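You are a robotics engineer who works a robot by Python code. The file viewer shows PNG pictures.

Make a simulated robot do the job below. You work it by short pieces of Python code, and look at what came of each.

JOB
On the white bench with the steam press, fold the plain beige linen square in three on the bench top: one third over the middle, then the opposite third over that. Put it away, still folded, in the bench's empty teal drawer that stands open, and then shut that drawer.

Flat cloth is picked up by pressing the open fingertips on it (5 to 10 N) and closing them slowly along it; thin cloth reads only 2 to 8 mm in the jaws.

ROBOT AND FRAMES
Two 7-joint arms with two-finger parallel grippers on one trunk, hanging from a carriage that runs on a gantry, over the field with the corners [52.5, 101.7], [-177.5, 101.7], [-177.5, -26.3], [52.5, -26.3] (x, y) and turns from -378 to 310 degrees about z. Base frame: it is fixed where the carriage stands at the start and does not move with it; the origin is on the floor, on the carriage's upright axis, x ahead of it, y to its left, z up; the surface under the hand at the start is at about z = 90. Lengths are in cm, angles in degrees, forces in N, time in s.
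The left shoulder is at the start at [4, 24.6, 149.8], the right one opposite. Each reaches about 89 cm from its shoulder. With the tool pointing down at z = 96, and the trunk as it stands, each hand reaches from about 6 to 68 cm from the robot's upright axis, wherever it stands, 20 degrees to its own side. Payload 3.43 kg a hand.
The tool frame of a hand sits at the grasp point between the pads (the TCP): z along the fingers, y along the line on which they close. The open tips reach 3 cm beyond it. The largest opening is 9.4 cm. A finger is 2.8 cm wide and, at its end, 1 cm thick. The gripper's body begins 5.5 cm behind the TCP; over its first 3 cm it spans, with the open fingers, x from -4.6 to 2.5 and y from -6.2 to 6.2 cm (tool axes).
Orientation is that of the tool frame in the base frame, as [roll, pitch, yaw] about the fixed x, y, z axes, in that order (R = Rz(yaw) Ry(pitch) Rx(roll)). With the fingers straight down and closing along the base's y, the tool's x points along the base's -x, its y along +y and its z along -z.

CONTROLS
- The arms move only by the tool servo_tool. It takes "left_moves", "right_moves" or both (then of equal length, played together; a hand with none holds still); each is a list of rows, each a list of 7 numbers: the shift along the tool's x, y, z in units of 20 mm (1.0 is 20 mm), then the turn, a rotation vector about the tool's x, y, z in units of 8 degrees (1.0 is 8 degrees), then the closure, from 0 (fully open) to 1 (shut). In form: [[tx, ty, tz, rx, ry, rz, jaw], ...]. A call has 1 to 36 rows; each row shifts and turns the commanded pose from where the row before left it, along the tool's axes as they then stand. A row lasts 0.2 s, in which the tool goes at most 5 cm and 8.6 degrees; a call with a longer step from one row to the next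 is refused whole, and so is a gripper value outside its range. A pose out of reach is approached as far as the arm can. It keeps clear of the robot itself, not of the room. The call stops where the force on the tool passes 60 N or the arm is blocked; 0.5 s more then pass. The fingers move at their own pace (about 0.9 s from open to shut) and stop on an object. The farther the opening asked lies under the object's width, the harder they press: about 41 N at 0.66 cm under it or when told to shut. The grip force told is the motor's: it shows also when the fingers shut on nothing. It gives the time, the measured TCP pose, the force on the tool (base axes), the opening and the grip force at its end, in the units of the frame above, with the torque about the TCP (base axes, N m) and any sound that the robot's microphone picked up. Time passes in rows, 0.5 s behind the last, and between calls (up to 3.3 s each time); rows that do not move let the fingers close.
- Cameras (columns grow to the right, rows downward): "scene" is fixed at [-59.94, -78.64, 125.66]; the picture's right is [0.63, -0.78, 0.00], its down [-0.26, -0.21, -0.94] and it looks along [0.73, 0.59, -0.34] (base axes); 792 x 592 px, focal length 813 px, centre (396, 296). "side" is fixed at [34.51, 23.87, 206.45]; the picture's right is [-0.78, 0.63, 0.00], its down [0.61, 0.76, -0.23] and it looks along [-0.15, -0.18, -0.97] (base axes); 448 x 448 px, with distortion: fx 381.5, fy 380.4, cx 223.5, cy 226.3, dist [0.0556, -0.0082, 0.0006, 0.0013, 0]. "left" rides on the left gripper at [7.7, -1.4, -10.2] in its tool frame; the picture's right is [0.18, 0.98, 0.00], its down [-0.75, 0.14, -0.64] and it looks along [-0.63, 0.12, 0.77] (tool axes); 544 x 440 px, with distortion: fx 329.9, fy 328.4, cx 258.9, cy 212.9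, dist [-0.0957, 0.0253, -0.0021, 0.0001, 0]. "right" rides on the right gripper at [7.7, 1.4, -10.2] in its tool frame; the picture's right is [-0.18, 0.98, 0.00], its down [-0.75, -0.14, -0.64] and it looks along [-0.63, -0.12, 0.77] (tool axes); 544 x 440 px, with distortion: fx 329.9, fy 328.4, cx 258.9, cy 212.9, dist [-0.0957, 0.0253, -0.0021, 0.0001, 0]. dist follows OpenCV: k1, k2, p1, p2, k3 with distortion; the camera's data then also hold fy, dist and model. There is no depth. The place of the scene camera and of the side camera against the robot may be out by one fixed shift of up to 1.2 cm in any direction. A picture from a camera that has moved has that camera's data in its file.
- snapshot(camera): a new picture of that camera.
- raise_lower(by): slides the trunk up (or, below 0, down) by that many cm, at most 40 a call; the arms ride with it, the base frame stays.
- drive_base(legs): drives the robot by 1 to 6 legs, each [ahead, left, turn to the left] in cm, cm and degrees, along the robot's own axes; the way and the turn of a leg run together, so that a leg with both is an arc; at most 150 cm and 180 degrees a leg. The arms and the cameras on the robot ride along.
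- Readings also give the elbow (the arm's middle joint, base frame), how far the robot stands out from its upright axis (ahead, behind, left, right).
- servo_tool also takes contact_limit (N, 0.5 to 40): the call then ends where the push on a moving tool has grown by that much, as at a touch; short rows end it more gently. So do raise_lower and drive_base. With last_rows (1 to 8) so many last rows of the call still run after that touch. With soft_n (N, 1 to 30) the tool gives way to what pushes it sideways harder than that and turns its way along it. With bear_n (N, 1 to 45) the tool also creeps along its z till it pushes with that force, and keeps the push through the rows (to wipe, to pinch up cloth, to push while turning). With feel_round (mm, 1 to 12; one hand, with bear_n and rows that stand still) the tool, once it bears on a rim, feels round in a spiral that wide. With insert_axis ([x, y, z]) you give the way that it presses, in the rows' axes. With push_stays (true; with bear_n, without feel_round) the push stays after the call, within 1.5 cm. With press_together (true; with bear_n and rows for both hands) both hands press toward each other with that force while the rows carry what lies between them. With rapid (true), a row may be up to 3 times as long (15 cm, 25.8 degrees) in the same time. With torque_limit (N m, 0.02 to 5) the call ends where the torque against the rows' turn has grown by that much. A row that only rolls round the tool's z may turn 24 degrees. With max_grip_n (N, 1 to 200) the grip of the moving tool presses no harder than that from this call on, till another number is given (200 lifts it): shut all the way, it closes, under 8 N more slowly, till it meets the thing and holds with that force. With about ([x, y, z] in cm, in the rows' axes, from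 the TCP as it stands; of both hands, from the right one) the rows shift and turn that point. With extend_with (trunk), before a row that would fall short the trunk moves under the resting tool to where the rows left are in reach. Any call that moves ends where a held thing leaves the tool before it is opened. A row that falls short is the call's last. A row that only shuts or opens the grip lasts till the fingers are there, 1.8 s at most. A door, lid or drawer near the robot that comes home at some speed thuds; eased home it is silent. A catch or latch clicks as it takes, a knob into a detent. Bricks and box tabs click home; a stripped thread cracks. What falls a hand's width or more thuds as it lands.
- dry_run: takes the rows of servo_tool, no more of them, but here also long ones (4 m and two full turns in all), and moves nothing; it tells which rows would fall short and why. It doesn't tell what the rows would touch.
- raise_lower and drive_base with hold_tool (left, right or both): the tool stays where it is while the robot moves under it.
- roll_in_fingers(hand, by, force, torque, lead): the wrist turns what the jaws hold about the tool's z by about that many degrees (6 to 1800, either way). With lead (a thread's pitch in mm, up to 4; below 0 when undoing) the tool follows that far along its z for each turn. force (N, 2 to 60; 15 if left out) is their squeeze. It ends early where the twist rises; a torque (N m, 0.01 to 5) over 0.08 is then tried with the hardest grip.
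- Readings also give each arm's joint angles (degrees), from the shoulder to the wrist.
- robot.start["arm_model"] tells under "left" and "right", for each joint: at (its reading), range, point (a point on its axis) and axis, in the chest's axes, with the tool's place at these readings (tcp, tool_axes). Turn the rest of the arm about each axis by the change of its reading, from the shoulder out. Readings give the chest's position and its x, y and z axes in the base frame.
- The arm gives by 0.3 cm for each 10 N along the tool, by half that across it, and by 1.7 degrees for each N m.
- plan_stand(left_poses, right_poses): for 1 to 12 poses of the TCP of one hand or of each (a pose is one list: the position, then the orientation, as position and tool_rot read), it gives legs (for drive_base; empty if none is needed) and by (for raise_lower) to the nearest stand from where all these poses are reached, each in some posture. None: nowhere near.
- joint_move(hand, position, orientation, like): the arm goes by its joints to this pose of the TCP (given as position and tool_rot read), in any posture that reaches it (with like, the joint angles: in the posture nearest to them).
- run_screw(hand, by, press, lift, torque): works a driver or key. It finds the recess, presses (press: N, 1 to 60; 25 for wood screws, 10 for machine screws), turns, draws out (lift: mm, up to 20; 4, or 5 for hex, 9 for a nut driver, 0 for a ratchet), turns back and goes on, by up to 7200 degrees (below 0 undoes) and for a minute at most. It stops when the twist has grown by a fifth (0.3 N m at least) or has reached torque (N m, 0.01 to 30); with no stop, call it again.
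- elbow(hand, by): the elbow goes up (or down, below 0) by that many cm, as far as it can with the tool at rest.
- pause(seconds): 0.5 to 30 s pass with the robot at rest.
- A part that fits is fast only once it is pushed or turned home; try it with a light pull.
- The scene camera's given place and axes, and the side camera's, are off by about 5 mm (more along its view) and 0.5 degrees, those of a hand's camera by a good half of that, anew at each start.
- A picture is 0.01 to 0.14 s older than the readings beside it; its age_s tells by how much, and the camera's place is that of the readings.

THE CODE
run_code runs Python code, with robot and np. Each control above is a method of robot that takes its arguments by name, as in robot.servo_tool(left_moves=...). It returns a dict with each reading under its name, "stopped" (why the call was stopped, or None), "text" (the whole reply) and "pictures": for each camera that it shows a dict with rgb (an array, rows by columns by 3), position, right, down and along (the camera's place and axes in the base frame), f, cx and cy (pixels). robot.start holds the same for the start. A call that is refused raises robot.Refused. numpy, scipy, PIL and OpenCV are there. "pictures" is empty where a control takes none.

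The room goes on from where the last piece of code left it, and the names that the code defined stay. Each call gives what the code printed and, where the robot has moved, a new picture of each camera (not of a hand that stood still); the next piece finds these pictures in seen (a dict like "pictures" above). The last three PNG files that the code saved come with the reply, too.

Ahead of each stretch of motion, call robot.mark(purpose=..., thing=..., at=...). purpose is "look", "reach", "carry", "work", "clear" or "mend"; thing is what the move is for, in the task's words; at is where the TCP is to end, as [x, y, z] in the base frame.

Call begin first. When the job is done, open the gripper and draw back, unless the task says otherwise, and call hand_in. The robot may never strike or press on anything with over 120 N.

Request:
begin()

```text
The code runs in /workdir/runs/start0.
clock: 0.0
left_position: [56.47, 0.88, 116.83]
left_tool_rot: [-179.9, 0.0, 179.9]
left_force: [0.0, -0.3, 0.2]
left_wrist_torque: [-0.04, 0.01, 0.01]
left_opening: 9.4
left_finger_force: 0.0
left_joint angles: [35.1, -13.9, -21.4, 75.3, 4.1, -112.6, 21.6]
left_elbow: [24.9, 15.32, 124.78]
right_position: [41.63, -45.95, 110.89]
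right_tool_rot: [-179.9, 0.1, 180.0]
right_force: [-0.4, 0.1, -0.1]
right_wrist_torque: [0.02, -0.02, -0.01]
right_opening: 9.4
right_finger_force: 0.1
right_joint angles: [45.0, 69.8, -54.7, 95.7, -83.6, -14.9, 110.5]
right_elbow: [15.09, -55.33, 141.51]
trunk travel left (down, up): [-65.1, 13.0]
robot x, y, heading: [0.11, -0.02, -0.1]
stands out: [61.4, 9.4, 31.6, 62.9]
chest position: [0.08, 0.03, 149.74]
chest axes: [[1.0, 0.0, 0.0], [0.0, 1.0, 0.0], [0.0, 0.0, 1.0]]
at 0 s; pictures: scene, right, left, side
```

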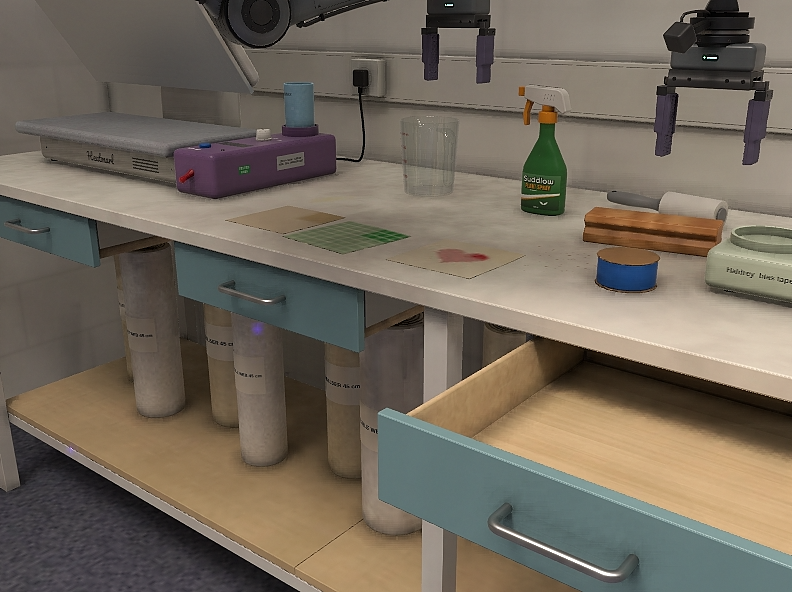

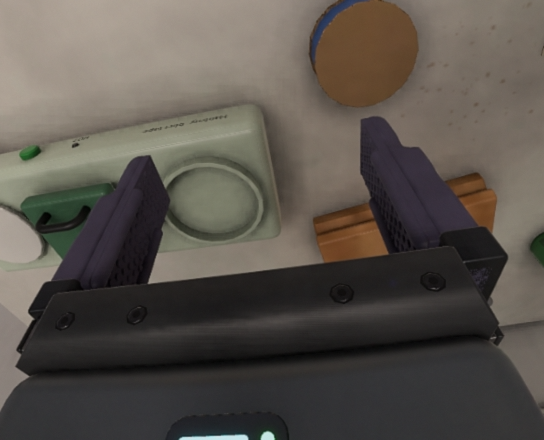

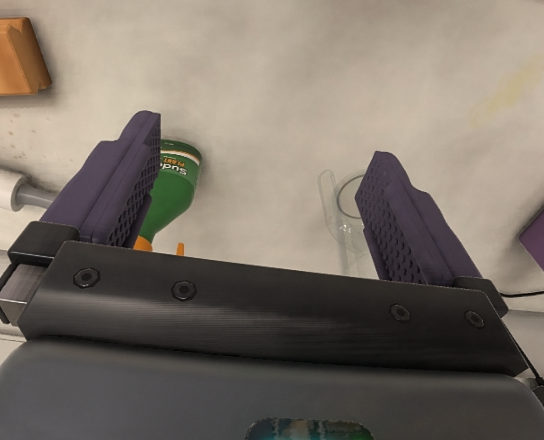

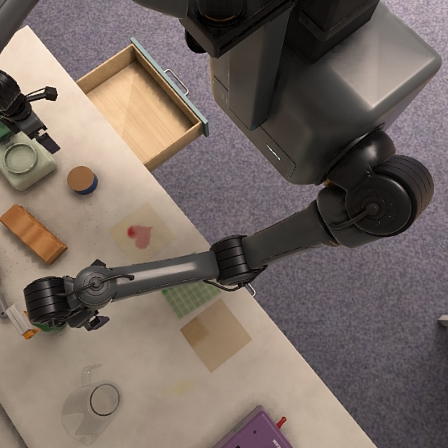

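```python
import numpy as np, cv2
from PIL import Image
print(robot.start.keys())
P=robot.start['pictures']
for k,v in P.items():
    print(k,{a:(b if a!='rgb' else b.shape) for a,b in v.items()})
print(robot.start['arm_model'])
def up(img,box,s,name):
    x0,y0,x1,y1=box
    Image.fromarray(img[y0:y1,x0:x1]).resize(((x1-x0)*s,(y1-y0)*s),Image.BICUBIC).save(name)
up(P['scene']['rgb'],(200,180,560,320),4,'a.png')
up(P['side']['rgb'],(90,180,290,400),5,'b.png')
up(P['side']['rgb'],(40,10,240,210),5,'c.png')
```

```text
dict_keys(['stopped', 'text', 'clock', 'left_position', 'left_tool_rot', 'left_force', 'left_wrist_torque', 'left_opening', 'left_finger_force', 'left_joint angles', 'left_elbow', 'right_position', 'right_tool_rot', 'right_force', 'right_wrist_torque', 'right_opening', 'right_finger_force', 'right_joint angles', 'right_elbow', 'trunk travel left (down, up)', 'robot x, y, heading', 'stands out', 'chest position', 'chest axes', 'pictures', 'arm_model'])
scene {'position': array([-59.94, -78.64, 125.66]), 'right': array([ 0.6255, -0.7802,  0.    ]), 'down': array([-0.2642, -0.2118, -0.9409]), 'along': array([ 0.7342,  0.5885, -0.3386]), 'f': 813.3, 'cx': 396.0, 'cy': 296.0, 'age_s': 0.037, 'rgb': (592, 792, 3)}
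right {'position': array([ 33.93, -44.53, 120.86]), 'right': array([ 1.845e-01,  9.829e-01, -7.000e-04]), 'down': array([ 0.7535, -0.141 ,  0.6421]), 'along': array([ 0.6309, -0.119 , -0.7666]), 'f': 329.9, 'cx': 258.9, 'cy': 212.9, 'fy': 328.4, 'dist': array([-0.0957,  0.0253, -0.0021,  0.0001,  0.    ]), 'model': 'radial', 'age_s': 0.03, 'rgb': (440, 544, 3)}
left {'position': array([ 48.75,  -0.73, 127.02]), 'right': array([-0.1831,  0.9831,  0.    ]), 'down': array([0.7537, 0.1404, 0.6421]), 'along': array([ 0.6312,  0.1177, -0.7666]), 'f': 329.9, 'cx': 258.9, 'cy': 212.9, 'fy': 328.4, 'dist': array([-0.0957,  0.0253, -0.0021,  0.0001,  0.    ]), 'model': 'radial', 'age_s': 0.024, 'rgb': (440, 544, 3)}
side {'position': array([ 34.51,  23.87, 206.45]), 'right': array([-0.7772,  0.6293,  0.    ]), 'down': array([ 0.6122,  0.7561, -0.2312]), 'along': array([-0.1455, -0.1797, -0.9729]), 'f': 381.5, 'cx': 223.5, 'cy': 226.3, 'fy': 380.4, 'dist': array([ 0.0556, -0.0082,  0.0006,  0.0013,  0.    ]), 'model': 'radial', 'age_s': 0.039, 'rgb': (448, 448, 3)}
{'left': {'at': [35.06, -13.88, -21.45, 75.25, 4.07, -112.65, 21.57], 'range': [[-66.0, 170.0], [-23.0, 147.0], [-147.0, 147.0], [2.0, 144.0], [-84.0, 84.0], [-115.0, 115.0], [-172.0, 172.0]], 'point': [[4.0, 17.32, 0.0], [4.0, 24.62, 0.0], [9.67, 22.18, -8.07], [25.12, 15.38, -25.02], [49.73, 3.49, -17.03], [56.44, 0.84, -14.02], [56.44, 0.84, -19.52]], 'axis': [[0.0, -1.0, 0.0], [0.8185, 0.0, 0.5745], [-0.5577, 0.2399, 0.7946], [-0.4276, -0.9036, -0.0273], [-0.3582, 0.1416, 0.9228], [-0.3676, -0.93, 0.0], [-0.0001, 0.0001, 1.0]], 'slides': [False, False, False, False, False, False, False], 'tcp': [56.44, 0.84, -33.02], 'tool_axes': [[-1.0, 0.0, -0.0001], [0.0, 1.0, -0.0001], [0.0001, -0.0001, -1.0]]}, 'right': {'at': [45.01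, 69.8, -54.68, 95.71, -83.65, -14.88, 110.45], 'range': [[-66.0, 170.0], [-23.0, 147.0], [-147.0, 147.0], [2.0, 144.0], [-84.0, 84.0], [-115.0, 115.0], [-172.0, 172.0]], 'point': [[4.0, -17.32, 0.0], [4.0, -24.62, 0.0], [6.48, -34.16, -2.48], [15.24, -55.53, -8.68], [42.38, -47.79, -12.52], [41.67, -45.92, -20.08], [41.67, -45.92, -25.58]], 'axis': [[0.0, -1.0, 0.0], [-0.707, 0.0, -0.7073], [0.2442, -0.9385, -0.2441], [0.193, -0.1996, 0.9607], [0.3375, -0.9058, -0.256], [0.937, 0.3493, -0.0005], [-0.0002, -0.0009, -1.0]], 'slides': [False, False, False, False, False, False, False], 'tcp': [41.67, -45.93, -39.08], 'tool_axes': [[-1.0, 0.0002, 0.0002], [0.0002, 1.0, -0.0009], [-0.0002, -0.0009, -1.0]]}}
at 0 s; pictures: a.png, b.png, c.png
```

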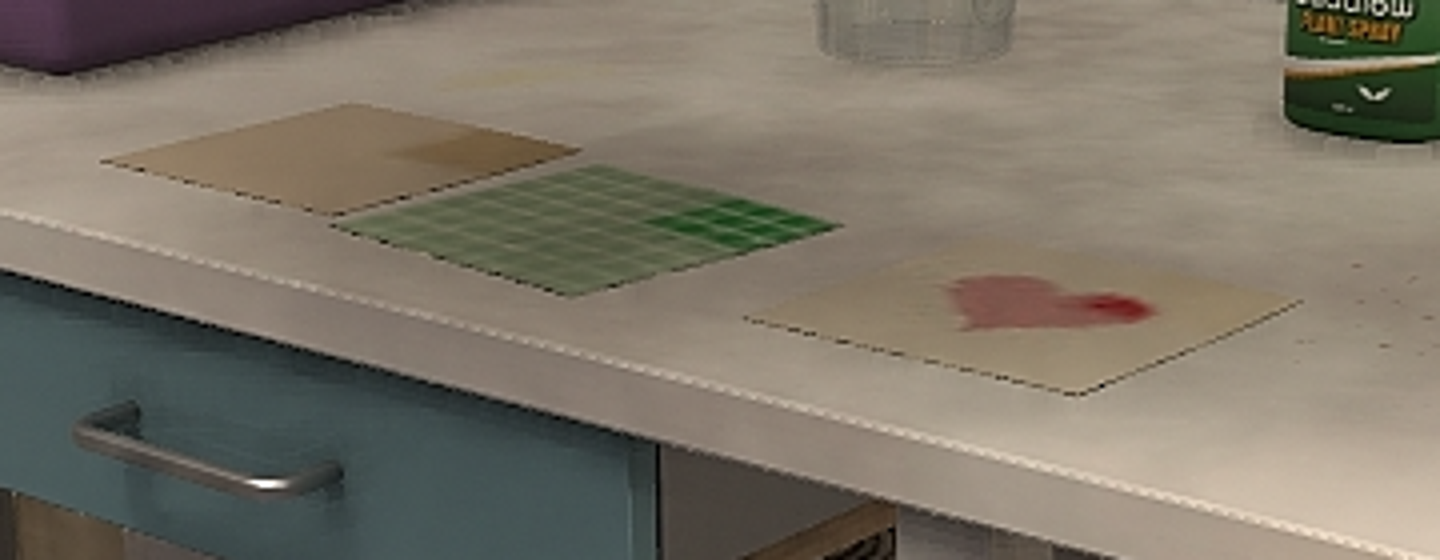

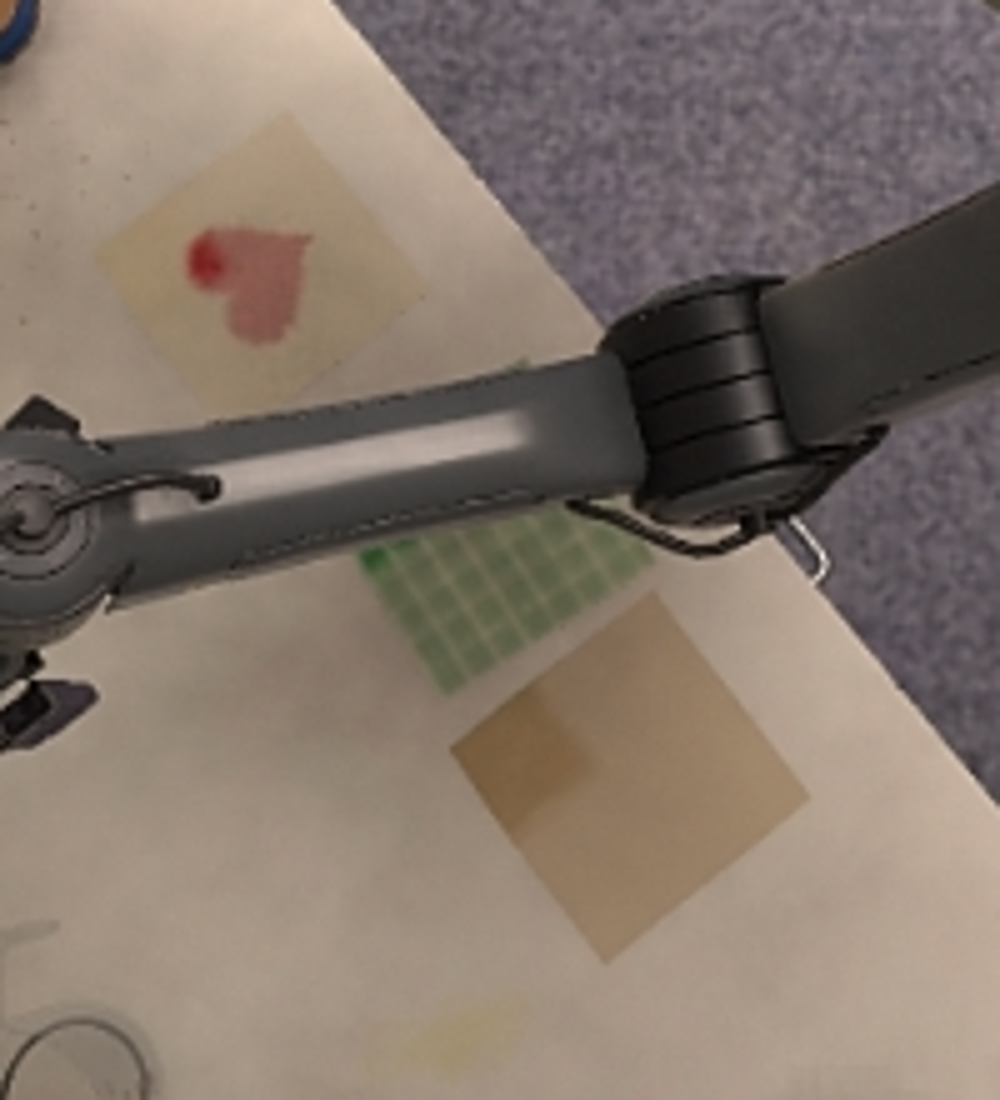

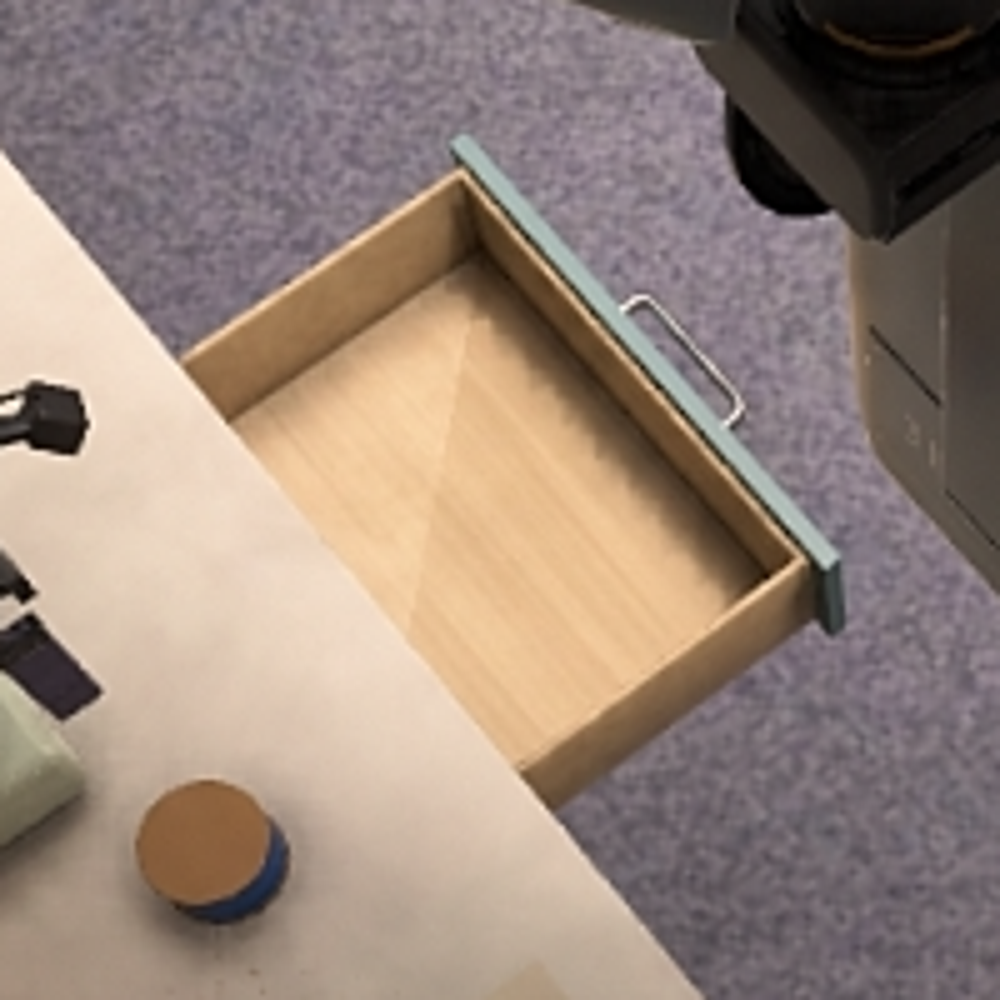

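```python
def ray(c,u,v):
    K=np.array([[c['f'],0,c['cx']],[0,c.get('fy',c['f']),c['cy']],[0,0,1.]])
    d=np.array(c.get('dist',np.zeros(5)),float)
    p=cv2.undistortPoints(np.array([[[u,v]]],float),K,d)[0,0]
    r=p[0]*np.array(c['right'])+p[1]*np.array(c['down'])+np.array(c['along'])
    return np.array(c['position'],float),r/np.linalg.norm(r)
def onz(c,u,v,z):
    o,r=ray(c,u,v); return o+r*(z-o[2])/r[2]
def tri(*obs):
    A=np.zeros((3,3));b=np.zeros(3)
    for c,u,v in obs:
        o,r=ray(c,u,v);M=np.eye(3)-np.outer(r,r);A+=M;b+=M@o
    p=np.linalg.solve(A,b)
    return p,[round(float(np.linalg.norm(np.cross(p-ray(c,u,v)[0],ray(c,u,v)[1]))),2) for c,u,v in obs]
def proj(c,p):
    K=np.array([[c['f'],0,c['cx']],[0,c.get('fy',c['f']),c['cy']],[0,0,1.]])
    d=np.array(c.get('dist',np.zeros(5)),float)
    R=np.array([c['right'],c['down'],c['along']],float)
    q=(np.atleast_2d(np.array(p,float))-np.array(c['position']))@R.T
    return cv2.projectPoints(q,np.zeros(3),np.zeros(3),K,d)[0][:,0]
np.set_printoptions(precision=2,suppress=True,linewidth=160)
S=P['scene'];D=P['side']
sa=lambda x,y:(200+x/4-.5,180+y/4-.5)
sb=lambda x,y:(90+x/5-.5,180+y/5-.5)
sc=lambda x,y:(40+x/5-.5,10+y/5-.5)
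for n,a,b in [('near-left',(100,161),(811,797)),('near-right',(332,215),(655,591)),('far-right',(584,150),(449,749)),('far-left',(352,102),(607,965)),('heart nr',(1078,396),(288,111)),('heart nl',(742,318),(430,292)),('heart fr',(1304,301),(92,258)),('green nl',(329,226),(657,560)),('green fl',(598,165),(447,697))]:
    print(n,tri((S,*sa(*a)),(D,*sb(*b))),onz(S,*sa(*a),90),onz(D,*sb(*b),90))
print('edge',[onz(D,*sb(*p),90) for p in [(330,0),(1000,805)]],[onz(D,*sc(*p),90) for p in [(0,150),(700,995)]])
print('drawer front top left corner',tri((S,379,413),(D,*sc(838,562))),tri((S,388,409),(D,*sc(822,570))))
print('drawer front bottom left',tri((S,380,499),(D,*sc(843,628))))
print('handle',tri((S,494,524),(D,*sc(742,410))),tri((S,615,577),(D,*sc(643,297))))
for z in (76,78,80,86):
  print(z,[onz(D,*sc(*p),z) for p in [(482,252),(228,422),(465,170),(805,560),(185,360),(525,768)]])
```

```text
near-left (array([31.81, 34.06, 89.08]), [0.24, 0.24]) [29.37 31.43 90.  ] [32.01 33.83 90.  ]
near-right (array([31.55, 19.  , 89.23]), [0.15, 0.15]) [29.52 17.04 90.  ] [31.68 18.93 90.  ]
far-right (array([46.77, 18.47, 89.12]), [0.15, 0.15]) [44.07 16.21 90.  ] [46.79 18.4  90.  ]
far-left (array([46.95, 33.68, 89.04]), [0.15, 0.15]) [44.04 30.83 90.  ] [46.96 33.5  90.  ]
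heart nr (array([ 30.78, -19.24,  89.47]), [0.18, 0.18]) [ 29.23 -20.05  90.  ] [ 30.91 -19.21  90.  ]
heart nl (array([30.85, -4.09, 89.38]), [0.28, 0.28]) [29.   -5.26 90.  ] [31.05 -4.15 90.  ]
heart fr (array([ 46.08, -19.29,  89.31]), [0.09, 0.09]) [ 43.92 -20.41  90.  ] [ 46.06 -19.12  90.  ]
green nl (array([30.24, 17.7 , 89.27]), [0.23, 0.23]) [28.26 15.91 90.  ] [30.43 17.58 90.  ]
green fl (array([45.05, 16.04, 89.17]), [0.17, 0.17]) [42.48 13.96 90.  ] [45.09 15.98 90.  ]
edge [array([ 24.35, -23.54,  90.  ]), array([23.73, 41.04, 90.  ])] [array([ 24.7 , -89.74,  90.  ]), array([ 24.28, -10.94,  90.  ])]
drawer front top left corner (array([ -2.63, -30.72,  86.02]), [0.2, 0.2]) (array([ -1.39, -30.92,  86.04]), [0.21, 0.21])
drawer front bottom left (array([ -2.73, -30.89,  75.81]), [0.23, 0.23])
handle (array([ -6.  , -46.78,  81.52]), [0.04, 0.04]) (array([ -6.  , -58.49,  81.65]), [0.14, 0.14])
76 [array([ -0.41, -73.23,  76.  ]), array([ 23.23, -73.34,  76.  ]), array([ -3.67, -79.87,  76.  ]), array([ -3.76, -37.11,  76.  ]), array([ 22.76, -79.65,  76.  ]), array([ 22.45, -36.84,  76.  ])]
78 [array([  0.13, -71.74,  78.  ]), array([ 23.4 , -71.85,  78.  ]), array([ -3.08, -78.28,  78.  ]), array([ -3.17, -36.17,  78.  ]), array([ 22.94, -78.06,  78.  ]), array([ 22.63, -35.91,  78.  ])]
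80 [array([  0.66, -70.25,  80.  ]), array([ 23.57, -70.36,  80.  ]), array([ -2.5 , -76.69,  80.  ]), array([ -2.58, -35.24,  80.  ]), array([ 23.12, -76.48,  80.  ]), array([ 22.82, -34.97,  80.  ])]
86 [array([  2.27, -65.79,  86.  ]), array([ 24.09, -65.89,  86.  ]), array([ -0.74, -71.92,  86.  ]), array([ -0.82, -32.43,  86.  ]), array([ 23.66, -71.72,  86.  ]), array([ 23.37, -32.18,  86.  ])]
at 0 s; pictures: none, as the robot has not moved
```

```python
from scipy.spatial.transform import Rotation as Rot, Slerp
print('purple box', [onz(S,*p,89.2) for p in [(177,191),(215,199),(336,174)]])
print('purple top', tri((S,213,155),(D,261,405)))
print('jug',onz(S,428,191,89.2),onz(D,104,399,89.2),'spray',onz(S,543,211,89.2),'spool',onz(S,627,287,89.2))
print('mid drawer',[onz(D,*sb(*p),81.6) for p in [(828,570)]], tri((S,*sa(82,432)),(D,*sb(826,572))))
def onx(c,u,v,x):
    o,r=ray(c,u,v); return o+r*(x-o[0])/r[0]
print([onx(S,*p,x) for x in (22,23,24,25) for p in [(358,291),(358,352)]])
state=dict(robot.start)
def pose(h,st=None):
    st=st or state
    return np.array(st[h+'_position'],float),Rot.from_euler('xyz',st[h+'_tool_rot'],degrees=True)
R0=Rot.from_euler('xyz',[180,0,180],degrees=True)
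def RR(yaw=0,rx=0,ry=0):
    return Rot.from_euler('x',rx,degrees=True)*Rot.from_euler('y',ry,degrees=True)*Rot.from_euler('z',yaw,degrees=True)*R0
def rows_from(p,R,pts):
    rows=[]
    for q,Q,j in pts:
        d=R.inv().apply(np.array(q)-p)/2.0
        w=(R.inv()*Q).as_rotvec(degrees=True)/8.0
        rows.append([*map(float,d),*map(float,w),float(j)]); p=np.array(q,float);R=Q
    return rows
def seg(p,R,q,Q,n,j0,j1=None,ease=False):
    j1=j0 if j1 is None else j1
    sl=Slerp([0,1],Rot.concatenate([R,Q]));out=[]
    for i in range(1,n+1):
        t=i/n
        if ease: t=0.5*t+0.5*(3*t*t-2*t**3)
        out.append((np.array(p)+(np.array(q)-np.array(p))*t,sl(t),j0+(j1-j0)*t))
    return out
p,R=pose('left')
for yaw in (90,-90):
    Q=RR(yaw); print(yaw,Q.as_matrix().round(1).tolist())
    a=np.array([33.5,26.3,92.5]); b=np.array([41,26.3,93]); Q2=RR(yaw,ry=50); c=np.array([45,26.3,92.5]); d=np.array([37.5,26.3,93]);Q3=RR(yaw,ry=-50)
    print(Q2.apply([0,0,1]))
    pts=seg(p,R,a,Q,12,0)+seg(a,Q,b,Q2,7,0)+seg(b,Q2,c,Q,7,0)+seg(c,Q,d,Q3,7,0)
    print(robot.dry_run(left_moves=rows_from(p,R,pts))['text'])
Q=RR(0)
a=np.array([39.3,20.5,92.5]); b=np.array([39.3,28,93]); Q2=RR(0,rx=-50); c=np.array([39.3,32,92.5]); d=np.array([39.3,24.5,93]);Q3=RR(0,rx=50)
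print(Q2.apply([0,0,1]))
pts=seg(p,R,a,Q,12,0)+seg(a,Q,b,Q2,7,0)+seg(b,Q2,c,Q,7,0)+seg(c,Q,d,Q3,7,0)
print(robot.dry_run(left_moves=rows_from(p,R,pts))['text'])
def ortho(c,x0,x1,y0,y1,z,s=30,name=None,grid=True):
    xs=np.arange(x1,x0,-1/s);ys=np.arange(y1,y0,-1/s)
    X,Y=np.meshgrid(xs,ys,indexing='ij')
    uv=proj(c,np.stack([X.ravel(),Y.ravel(),np.full(X.size,z)],1)).reshape(*X.shape,2).astype(np.float32)
    im=cv2.remap(np.ascontiguousarray(c['rgb']),uv[...,0],uv[...,1],cv2.INTER_CUBIC)
    if grid:
        for x in range(int(np.ceil(x0)),int(x1)+1):
            r=int((x1-x)*s); cv2.line(im,(0,r),(12 if x%5 else 24,r),(255,255,0),1)
            if x%2==0: cv2.putText(im,str(x),(26,r+4),0,0.4,(255,255,0),1)
        for y in range(int(np.ceil(y0)),int(y1)+1):
            k=int((y1-y)*s); cv2.line(im,(k,0),(k,12 if y%5 else 24),(255,255,0),1)
            if y%2==0: cv2.putText(im,str(y),(k-8,36),0,0.4,(255,255,0),1)
        for x in range(int(np.ceil(x0)),int(x1)+1):
            for y in range(int(np.ceil(y0)),int(y1)+1):
                cv2.circle(im,(int((y1-y)*s),int((x1-x)*s)),2 if (x%5==0 and y%5==0) else 0,(0,255,255),-1)
    if name: Image.fromarray(im).save(name)
    return im
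ortho(S,22,55,8,55,89.2,20,'a.png');ortho(D,22,55,8,55,89.2,20,'b.png');
```

```text
purple box [array([40.79, 60.05, 89.2 ]), array([40.96, 48.17, 89.2 ]), array([74.42, 46.52, 89.2 ])]
purple top (array([40.73, 47.23, 98.04]), [0.15, 0.15])
jug [73.21 19.62 89.2 ] [74.62 19.93 89.2 ] spray [72.82 -7.38 89.2 ] spool [ 41.69 -37.62  89.2 ]
mid drawer [array([21.97, 24.55, 81.6 ])] (array([22.  , 24.64, 80.92]), [0.11, 0.11])
[array([22.  , -6.02, 87.07]), array([22.  , -5.82, 77.53]), array([23.  , -5.13, 86.59]), array([23.  , -4.93, 76.94]), array([24.  , -4.24, 86.12]), array([24.  , -4.04, 76.36]), array([25.  , -3.36, 85.65]), array([25.  , -3.15, 75.77])]
90 [[-0.0, -1.0, -0.0], [-1.0, 0.0, 0.0], [0.0, 0.0, -1.0]]
[-0.77  0.   -0.64]
left hand would fall short: row 17, 18, 19 (row 17: joint 6 at its end (1 is at the shoulder); short by 0.3 cm and 2.0 degrees; another posture of the arm reaches the last pose; with extend_with the robot looks for a place from which the rows are in reach)
-90 [[-0.0, 1.0, 0.0], [1.0, 0.0, 0.0], [0.0, 0.0, -1.0]]
[-0.77 -0.   -0.64]
left hand would fall short: row 1, 2, 3, 4, 5, 6, 7, 8, 9, 10, 11, 12, 13, 14, 15, 16, 17, 18, 19, 21, 22, 23, 24, 25, 26, 27, 28, 29, 30, 31, 32, 33 (row 1: the arm would meet the robot's body; short by 1.2 cm and 3.0 degrees; another posture of the arm reaches the last pose; with extend_with the robot looks for a place from which the rows are in reach)
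[ 0.   -0.77 -0.64]
left hand would fall short: row 14, 16, 17, 18, 19, 31, 32, 33 (row 14: the arm would meet the robot's body; short by 0.6 cm and 4.0 degrees; another posture of the arm reaches the last pose; with extend_with the robot looks for a place from which the rows are in reach)
at 0 s; pictures: scene, side, a.png, b.png
```

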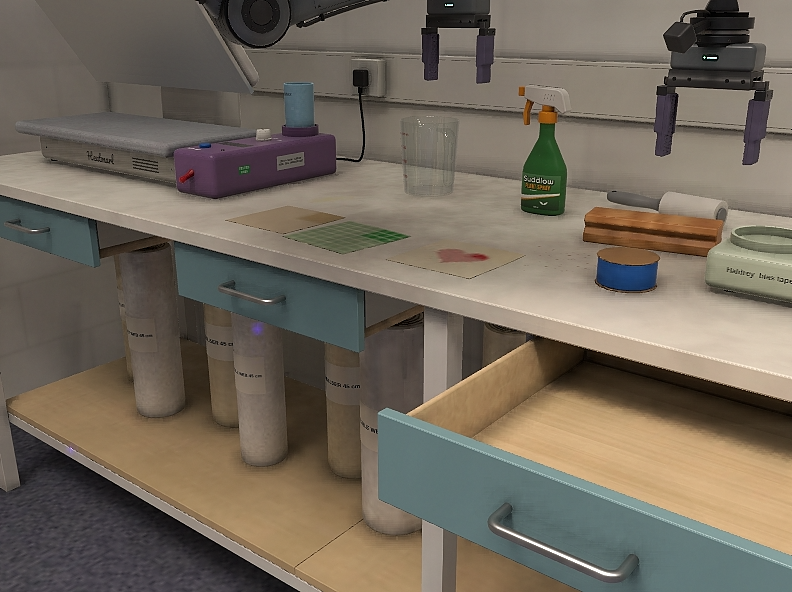

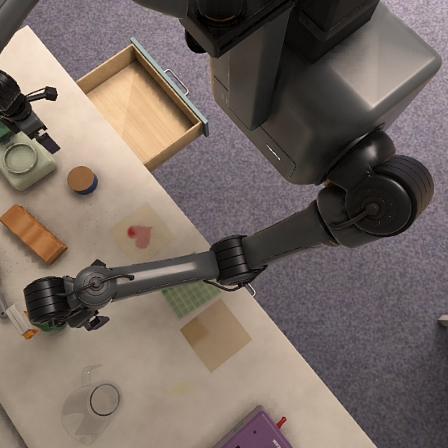

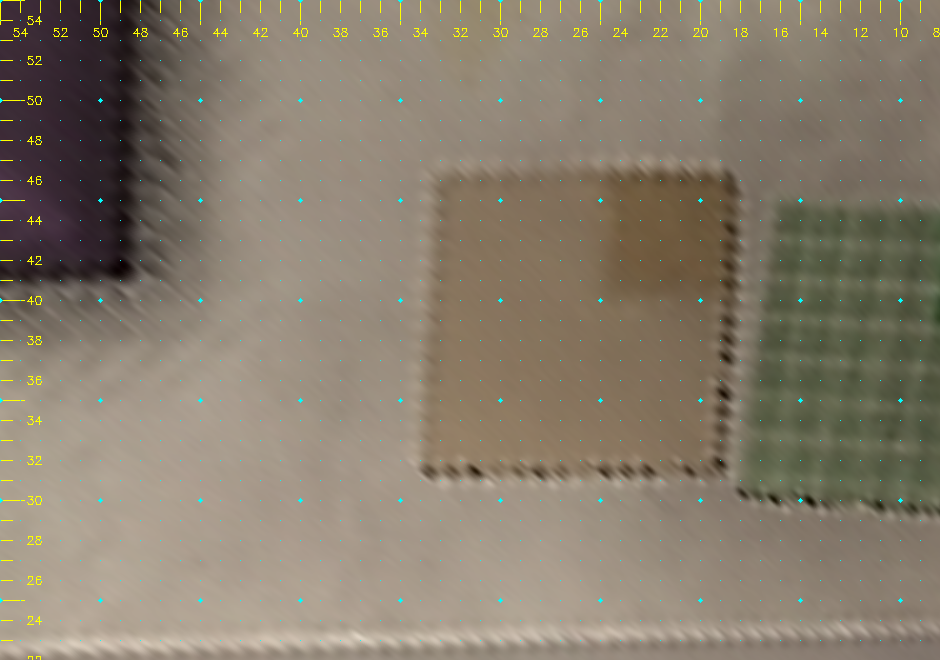

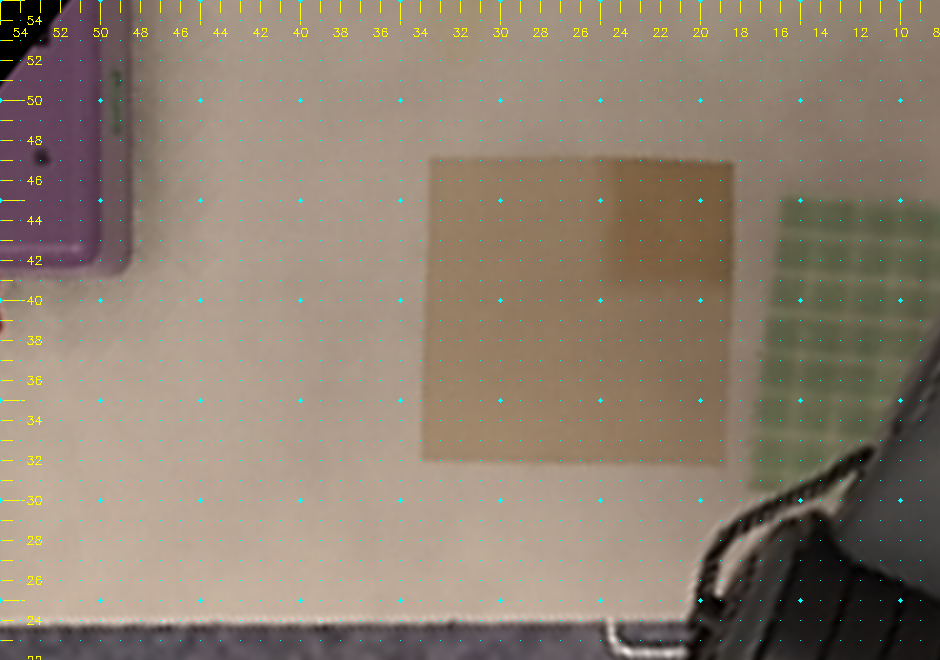

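```python
from scipy.optimize import least_squares
AM=robot.start['arm_model']
def fk(h,q,full=False):
    m=AM[h];R=np.eye(3);t=np.zeros(3);pts=[]
    for i in range(7):
        a=np.array(m['axis'][i]);a=a/np.linalg.norm(a);c=np.array(m['point'][i])
        pts.append(R@c+t)
        Ri=Rot.from_rotvec(a*np.radians(q[i]-m['at'][i])).as_matrix()
        t=R@(c-Ri@c)+t;R=R@Ri
    p=R@np.array(m['tcp'])+t;T=R@np.array(m['tool_axes']).T
    return (p,T,pts) if full else (p,T)
def ik(h,p,Q,chest,q0,head=0,w=0.002):
    H=Rot.from_euler('z',head,degrees=True)
    pc=H.inv().apply(np.array(p)-np.array(chest));Qc=(H.inv()*Q)
    rg=np.array(AM[h]['range'])
    def f(q):
        a,T=fk(h,q)
        return np.r_[a-pc,(Qc.inv()*Rot.from_matrix(T)).as_rotvec(degrees=True)*0.3,w*(q-q0)]
    s=least_squares(f,np.clip(q0,rg[:,0]+1,rg[:,1]-1),bounds=(rg[:,0],rg[:,1]))
    return s.x,np.linalg.norm(s.fun[:6])
q0=np.array([20,10,0,70,0,-80,90.])
for chest in [(0,0,149.8),(0,0,155),(8,0,155),(10,0,160),(15,0,162)]:
    print(chest)
    for n,p,Q in [('near',(33.5,26.3,92.3),RR(90)),('t35',(40.5,26.3,93),RR(90,ry=35)),('t50',(41,26.3,92.5),RR(90,ry=50)),('t60',(41.5,26.3,92.3),RR(90,ry=60)),('far',(45.5,26.3,92.3),RR(90)),('b55',(37.5,26.3,92.5),RR(90,ry=-55))]:
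        q,e=ik('left',p,Q,chest,q0);print('  ',n,q.round(0),round(e,2),fk('left',q,True)[2][3]+np.array(chest))
```

```text
(0, 0, 149.8)
   near [-16.  -1.   3. 103.  -1. -87.  88.] 0.0 [ -2.34  24.27 116.38]
   t35 [  16.    1.    1.   63.    0. -115.   88.] 0.0 [ 16.45  25.39 118.15]
   t50 [  34.    1.  -12.   27.   31. -115.   62.] 0.01 [ 25.69  24.63 123.59]
   t60 [  43.    1.   -0.   10.   -0. -110.   89.] 1.35 [ 29.5   25.41 127.29]
   far [  4.   0.   3.  83.  -1. -87.  89.] 0.0 [  9.61  24.9  116.25]
   b55 [-31.   5.  -2. 100.   2. -14.  95.] 0.0 [-10.64  27.67 119.24]
(0, 0, 155)
   near [-14.  -0.   3.  93.  -3. -79.  89.] 0.0 [ -1.27  24.63 121.39]
   t35 [  20.    1.    1.   49.   -0. -104.   89.] 0.0 [ 18.78  25.39 124.37]
   t50 [ 40.   1.  -0.  10.  -0. -98.  89.] 1.19 [ 28.36  25.41 131.26]
   t60 [  41.    1.   -0.   10.   -0. -102.   89.] 3.74 [ 28.4   25.37 131.31]
   far [  6.   1.   2.  72.  -2. -78.  90.] 0.0 [ 10.78  25.14 121.67]
   b55 [-27.   4.  -2.  88.   2.  -7.  95.] 0.0 [ -8.3   27.15 123.38]
(8, 0, 155)
   near [-27.  -1.   4. 102.  -4. -75.  90.] 0.0 [ -0.6   24.27 123.4 ]
   t35 [   4.    1.    1.   70.    0. -109.   88.] 0.0 [ 17.52  25.31 121.44]
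   t50 [  16.    1.    1.   48.   -0. -114.   89.] 0.0 [ 24.48  25.43 123.36]
   t60 [  35.    1.   -0.   12.   -0. -106.   89.] 0.04 [ 33.85  25.44 128.93]
   far [ -8.   0.   3.  87.  -2. -79.  90.] 0.0 [ 10.61  24.81 121.01]
   b55 [-38.   5.  -3.  93.   3.  -1.  95.] 0.0 [ -6.11  27.45 126.34]
(10, 0, 160)
   near [-27.   0.   3.  94.  -4. -67.  91.] 0.0 [  1.55  25.   128.34]
   t35 [   5.    1.    1.   61.   -0. -100.   89.] 0.0 [ 19.91  25.29 126.5 ]
   t50 [  21.    1.    1.   30.   -1. -102.   89.] 0.0 [ 29.16  25.45 129.56]
   t60 [ 32.   1.  -0.  10.  -0. -98.  89.] 1.8 [ 34.54  25.4  132.89]
   far [ -8.   1.   2.  79.  -3. -71.  91.] 0.0 [ 12.4   25.14 126.02]
   b55 [-34.   4.  -2.  81.   2.   8.  94.] 0.0 [ -2.39  26.86 130.27]
(15, 0, 162)
   near [-32.   1.   2.  93.  -4. -61.  92.] 0.0 [  3.56  25.39 131.69]
   t35 [ -2.   1.   2.  65.  -1. -97.  89.] 0.0 [ 20.84  25.24 128.03]
   t50 [  12.    1.    1.   40.   -1. -102.   89.] 0.0 [ 29.15  25.42 129.54]
   t60 [ 28.   1.   0.  10.  -0. -96.  89.] 0.97 [ 37.47  25.42 133.44]
   far [-14.   1.   2.  81.  -3. -67.  91.] 0.0 [ 13.57  25.23 128.42]
   b55 [-37.   4.  -2.  77.   2.  15.  94.] 0.0 [  1.16  26.62 133.1 ]
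at 0 s; pictures: none, as the robot has not moved
```

```python
KEYS=['position','tool_rot','force','wrist_torque','opening','finger_force','joint angles','elbow']
def show(r,h='left'):
    print('stopped:',r['stopped'],'|',{k:r.get(h+'_'+k) for k in KEYS})
def go(h,pts,verbose=False,start=None,**kw):
    global state
    p,R=start or pose(h)
    r=robot.servo_tool(**{h+'_moves':rows_from(p,R,pts)},**kw)
    state=dict(r)
    if verbose: print(r['text'])
    else: show(r,h)
    return r
def dry(h,pts):
    p,R=pose(h)
    t=robot.dry_run(**{h+'_moves':rows_from(p,R,pts)})['text'];print(t);return t
J=lambda o:1-o/9.4
p,R=pose('left')
YAW=88.5
tgt=np.array([45.2,26.0,99.0])
pts=seg(p,R,tgt,RR(YAW),15,0,J(3.2),ease=True)
t=dry('left',pts)
if 'short' not in t:
    robot.mark(purpose='reach',thing='far edge of the plain beige linen square',at=[45.2,26.0,92.5])
    r=go('left',pts,True)
```

```text
every row is in reach
clock: 3.9
left_position: [45.08, 26.1, 99.01]
left_tool_rot: [-179.9, -0.2, -91.7]
left_force: [0.8, 0.0, -0.1]
left_wrist_torque: [-0.01, -0.06, -0.02]
left_opening: 3.7
left_finger_force: 0.0
left_joint angles: [5.0, 4.3, -8.6, 92.7, 36.2, -98.6, 60.7]
left_elbow: [9.68, 26.66, 116.38]
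right_position: [41.64, -45.95, 110.89]
right_tool_rot: [-179.9, 0.1, 180.0]
right_force: [-0.5, 0.5, -0.3]
right_wrist_torque: [0.0, 0.0, 0.04]
right_opening: 9.4
right_finger_force: 0.2
right_joint angles: [45.0, 69.8, -54.7, 95.7, -83.6, -14.9, 110.5]
right_elbow: [15.09, -55.33, 141.51]
left joints allow a turn about the tool's z of: [310.0, -140.0]
trunk travel left (down, up): [-65.1, 13.0]
robot x, y, heading: [0.11, -0.02, -0.1]
stands out: [50.3, 9.4, 32.4, 62.9]
chest position: [0.08, 0.03, 149.74]
chest axes: [[1.0, 0.0, 0.0], [0.0, 1.0, 0.0], [0.0, 0.0, 1.0]]
at 4 s; pictures: scene, left, side
```

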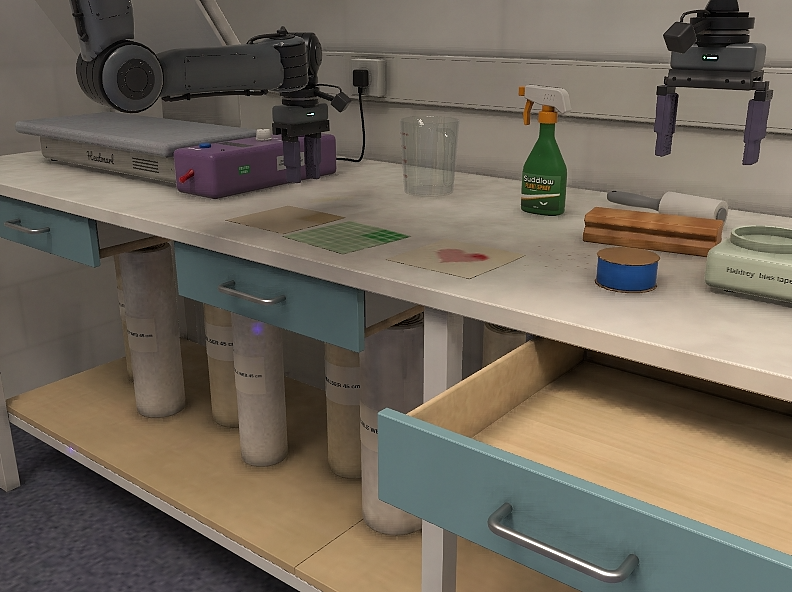

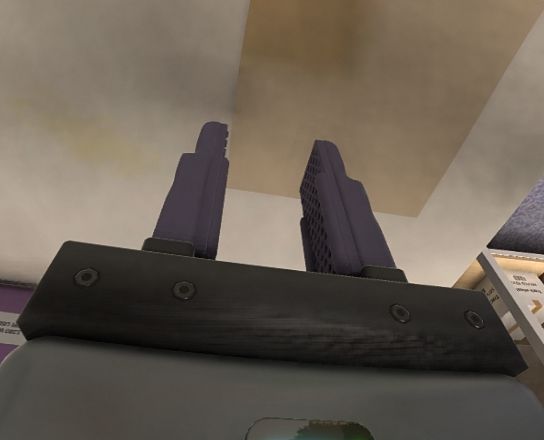

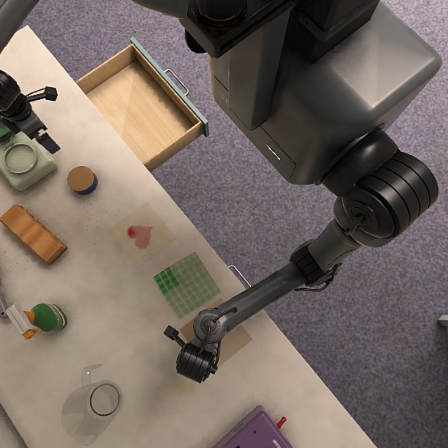

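```python
L=seen['left']
for z in (89.2,89.6,90):
    print(z,[onz(L,*p,z) for p in [(250,2),(238,80),(227,188),(416,217),(543,14)]])
ortho(L,28,52,16,38,89.6,40,'a.png')
up(L['rgb'],(130,0,450,300),3,'b.png')
r=robot.snapshot(camera='left');print(r['text'])
pt,Rt=pose('left')
print(proj(L,[pt+Rt.apply([x,y,3]) for x in (1.4,-1.4) for y in (-1.85,1.85)]))
```

```text
89.2 [array([46.38, 20.55, 89.2 ]), array([46.51, 24.77, 89.2 ]), array([46.37, 32.83, 89.2 ]), array([30.88, 33.28, 89.2 ]), array([30.31, 18.15, 89.2 ])]
89.6 [array([46.38, 20.51, 89.6 ]), array([46.5 , 24.65, 89.6 ]), array([46.37, 32.54, 89.6 ]), array([31.19, 32.98, 89.6 ]), array([30.63, 18.15, 89.6 ])]
90 [array([46.38, 20.46, 90.  ]), array([46.49, 24.52, 90.  ]), array([46.37, 32.25, 90.  ]), array([31.49, 32.68, 90.  ]), array([30.94, 18.15, 90.  ])]
taken
[[221.19 125.64]
 [304.17 140.  ]
 [214.49 178.43]
 [288.97 189.92]]
at 4 s; pictures: a.png, b.png
```

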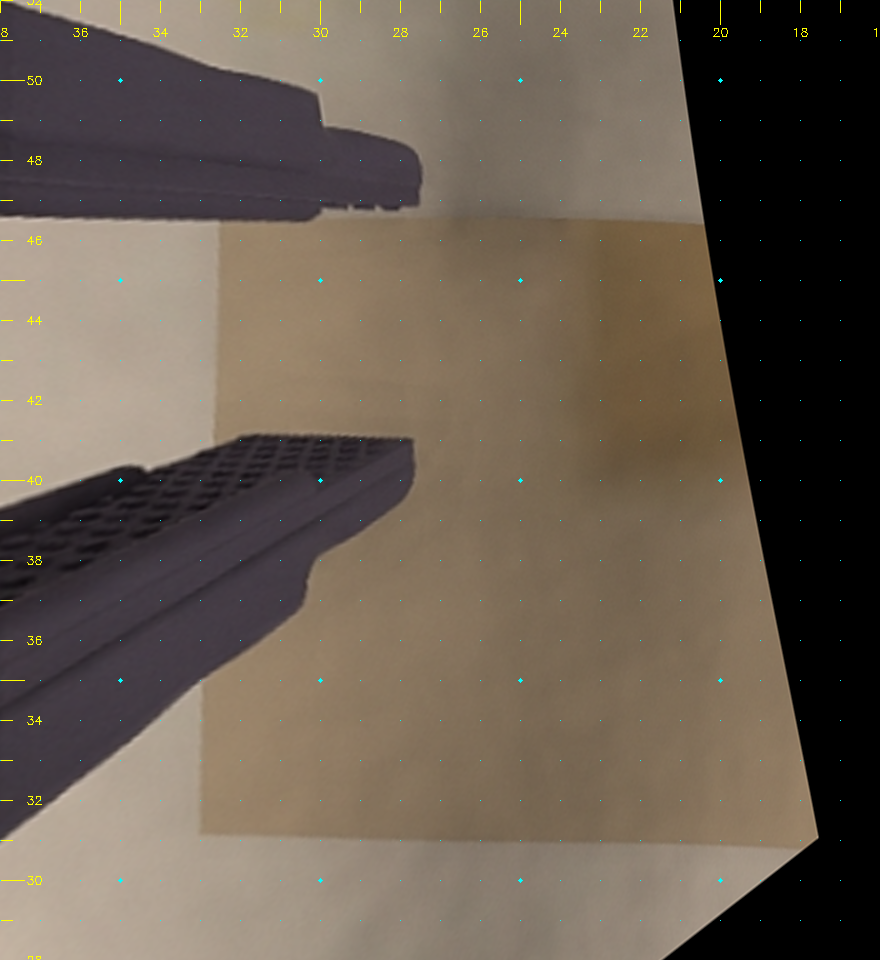

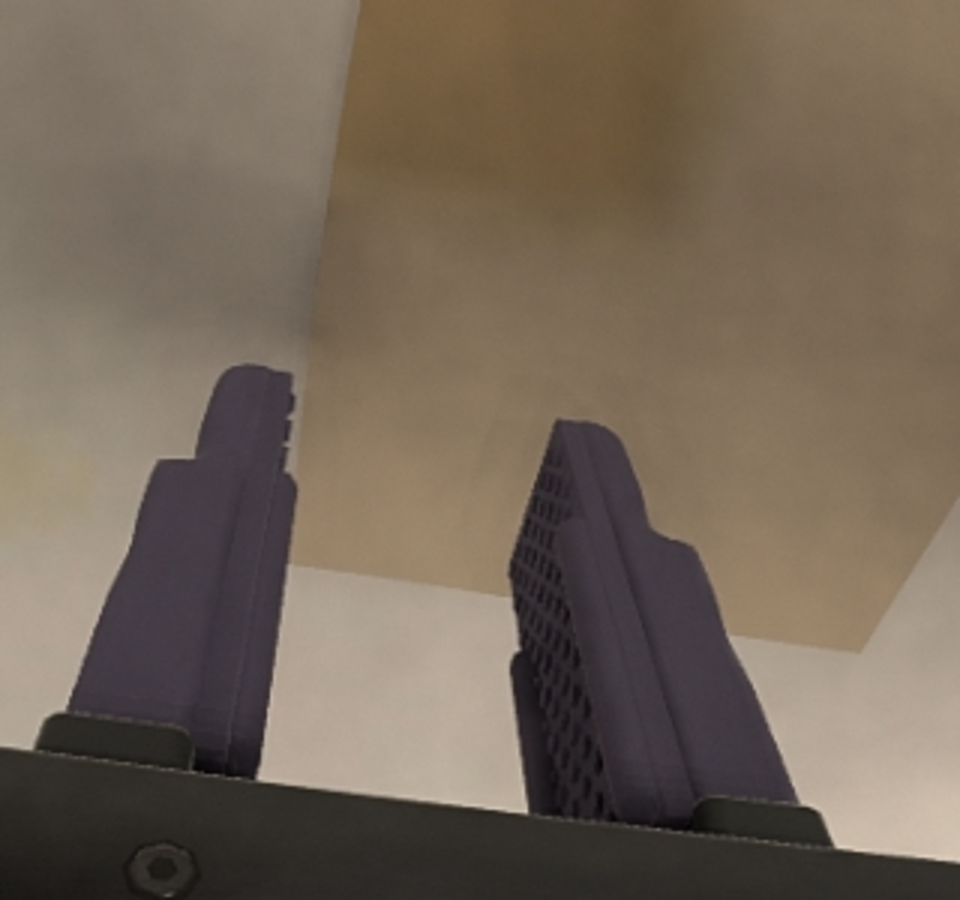

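```python
p,R=pose('left')
Q=RR(YAW)
a=np.array([45.15,25.6,94.0]); b=np.array([45.15,25.6,91.8])
pts=seg(p,R,a,Q,5,J(3.2),0.72)+seg(a,Q,b,Q,11,0.72)
r=go('left',pts,True,contact_limit=4)
```

```text
clock: 7.8
left_position: [45.3, 25.44, 93.16]
left_tool_rot: [179.8, 0.4, -91.2]
left_force: [0.4, 0.6, -0.8]
left_wrist_torque: [0.01, 0.01, 0.01]
left_opening: 2.62
left_finger_force: 0.1
left_joint angles: [5.7, -1.3, -4.2, 82.3, 34.5, -88.1, 58.8]
left_elbow: [10.48, 23.73, 116.72]
right_position: [41.63, -45.95, 110.88]
right_tool_rot: [-180.0, 0.1, 180.0]
right_force: [-0.1, 0.4, 0.1]
right_wrist_torque: [-0.02, 0.01, -0.02]
right_opening: 9.4
right_finger_force: 0.1
right_joint angles: [45.0, 69.8, -54.7, 95.7, -83.7, -14.9, 110.5]
right_elbow: [15.07, -55.57, 140.93]
left joints allow a turn about the tool's z of: [360.0, -90.0]
trunk travel left (down, up): [-65.1, 13.0]
robot x, y, heading: [0.11, -0.02, -0.1]
stands out: [50.6, 9.4, 30.7, 62.9]
chest position: [0.08, 0.03, 149.73]
chest axes: [[1.0, 0.0, 0.0], [0.0, 1.0, 0.0], [0.0, 0.0, 1.0]]
stopped in row 12 (left hand): the force on the tool changed by as much as was asked; the commanded pose now lies on the row's line, as far along as the tool got
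at 8 s; pictures: scene, left, side
```

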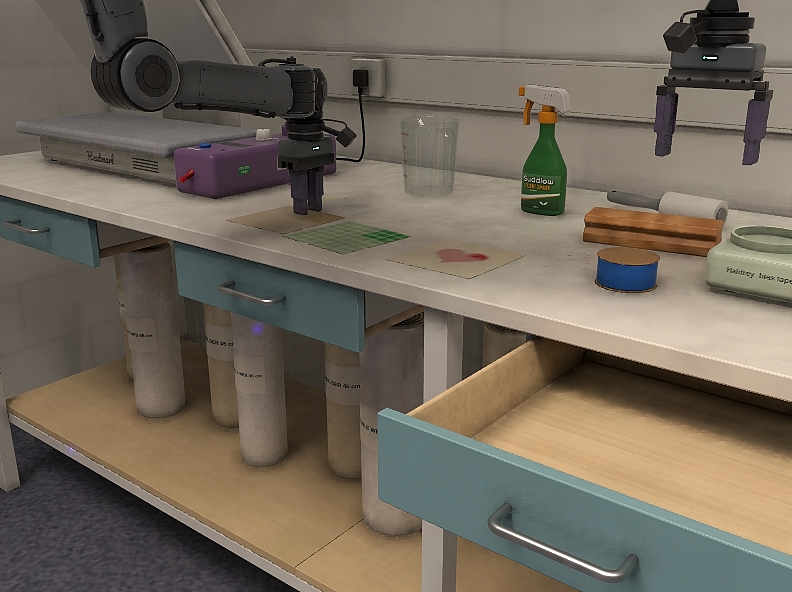

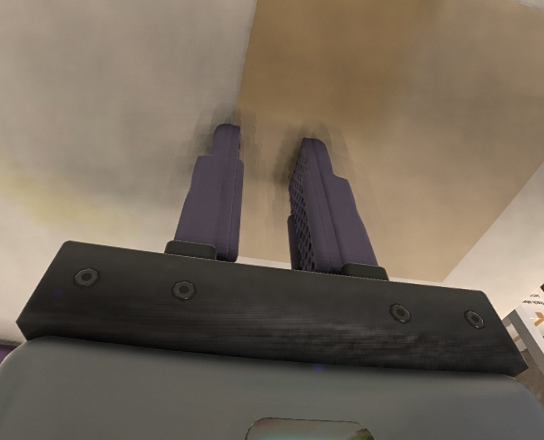

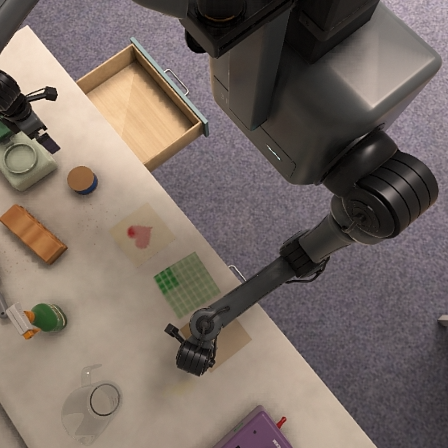

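```python
robot.mark(purpose='work',thing='pinch up the far edge of the beige linen square',at=[44.1,25.5,93.0])
rows=[[0,0,0,0,0,0,0.72]]*4
js=np.linspace(0.72,1,8)[1:]
for i,j in enumerate(js):
    rows.append([0,0 if i==0 else 0.085,0,0,0,0,float(j)])
rows+= [[0,0.085,0,0,0,0,1]]+[[0,0,0,0,0,0,1]]*2
r=robot.servo_tool(left_moves=rows,bear_n=7);state=dict(r);print(r['text'])
up(r['pictures']['left']['rgb'],(130,0,450,300),3,'b.png')
up(r['pictures']['scene']['rgb'],(210,160,390,250),6,'a.png')
```

```text
clock: 11.1
left_position: [44.34, 25.37, 93.17]
left_tool_rot: [-179.9, 0.2, -90.9]
left_force: [0.4, -0.1, 10.0]
left_mean force: [1.55, -0.54, 6.79]
left_wrist_torque: [-0.1, 0.02, 0.05]
left_opening: 0.02
left_finger_force: 17.8
left_joint angles: [3.7, -1.3, -4.2, 84.6, 34.9, -87.8, 58.5]
left_elbow: [9.56, 23.42, 116.5]
right_position: [41.79, -45.89, 110.85]
right_tool_rot: [-180.0, 0.1, 180.0]
right_force: [-0.5, 0.0, 0.1]
right_mean force: [0.09, -0.05, 0.15]
right_wrist_torque: [0.04, 0.02, -0.01]
right_opening: 9.4
right_finger_force: 0.1
right_joint angles: [45.0, 69.8, -54.7, 95.7, -83.6, -14.9, 110.5]
right_elbow: [15.04, -55.42, 141.14]
left joints allow a turn about the tool's z of: [360.0, -90.0]
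trunk travel left (down, up): [-65.1, 13.0]
robot x, y, heading: [0.11, -0.02, -0.1]
stands out: [49.5, 9.4, 30.7, 62.9]
chest position: [0.13, 0.04, 149.74]
chest axes: [[1.0, 0.0, 0.0006], [0.0, 1.0, 0.0001], [-0.0006, -0.0001, 1.0]]
Traceback (most recent call last):
  File "code8", line 9, in <module>
    up(r['pictures']['left']['rgb'],(130,0,450,300),3,'b.png')
       ~~~~~~~~~~~~~^^^^^^^^
KeyError: 'left'
at 11 s; pictures: scene, left, side
```

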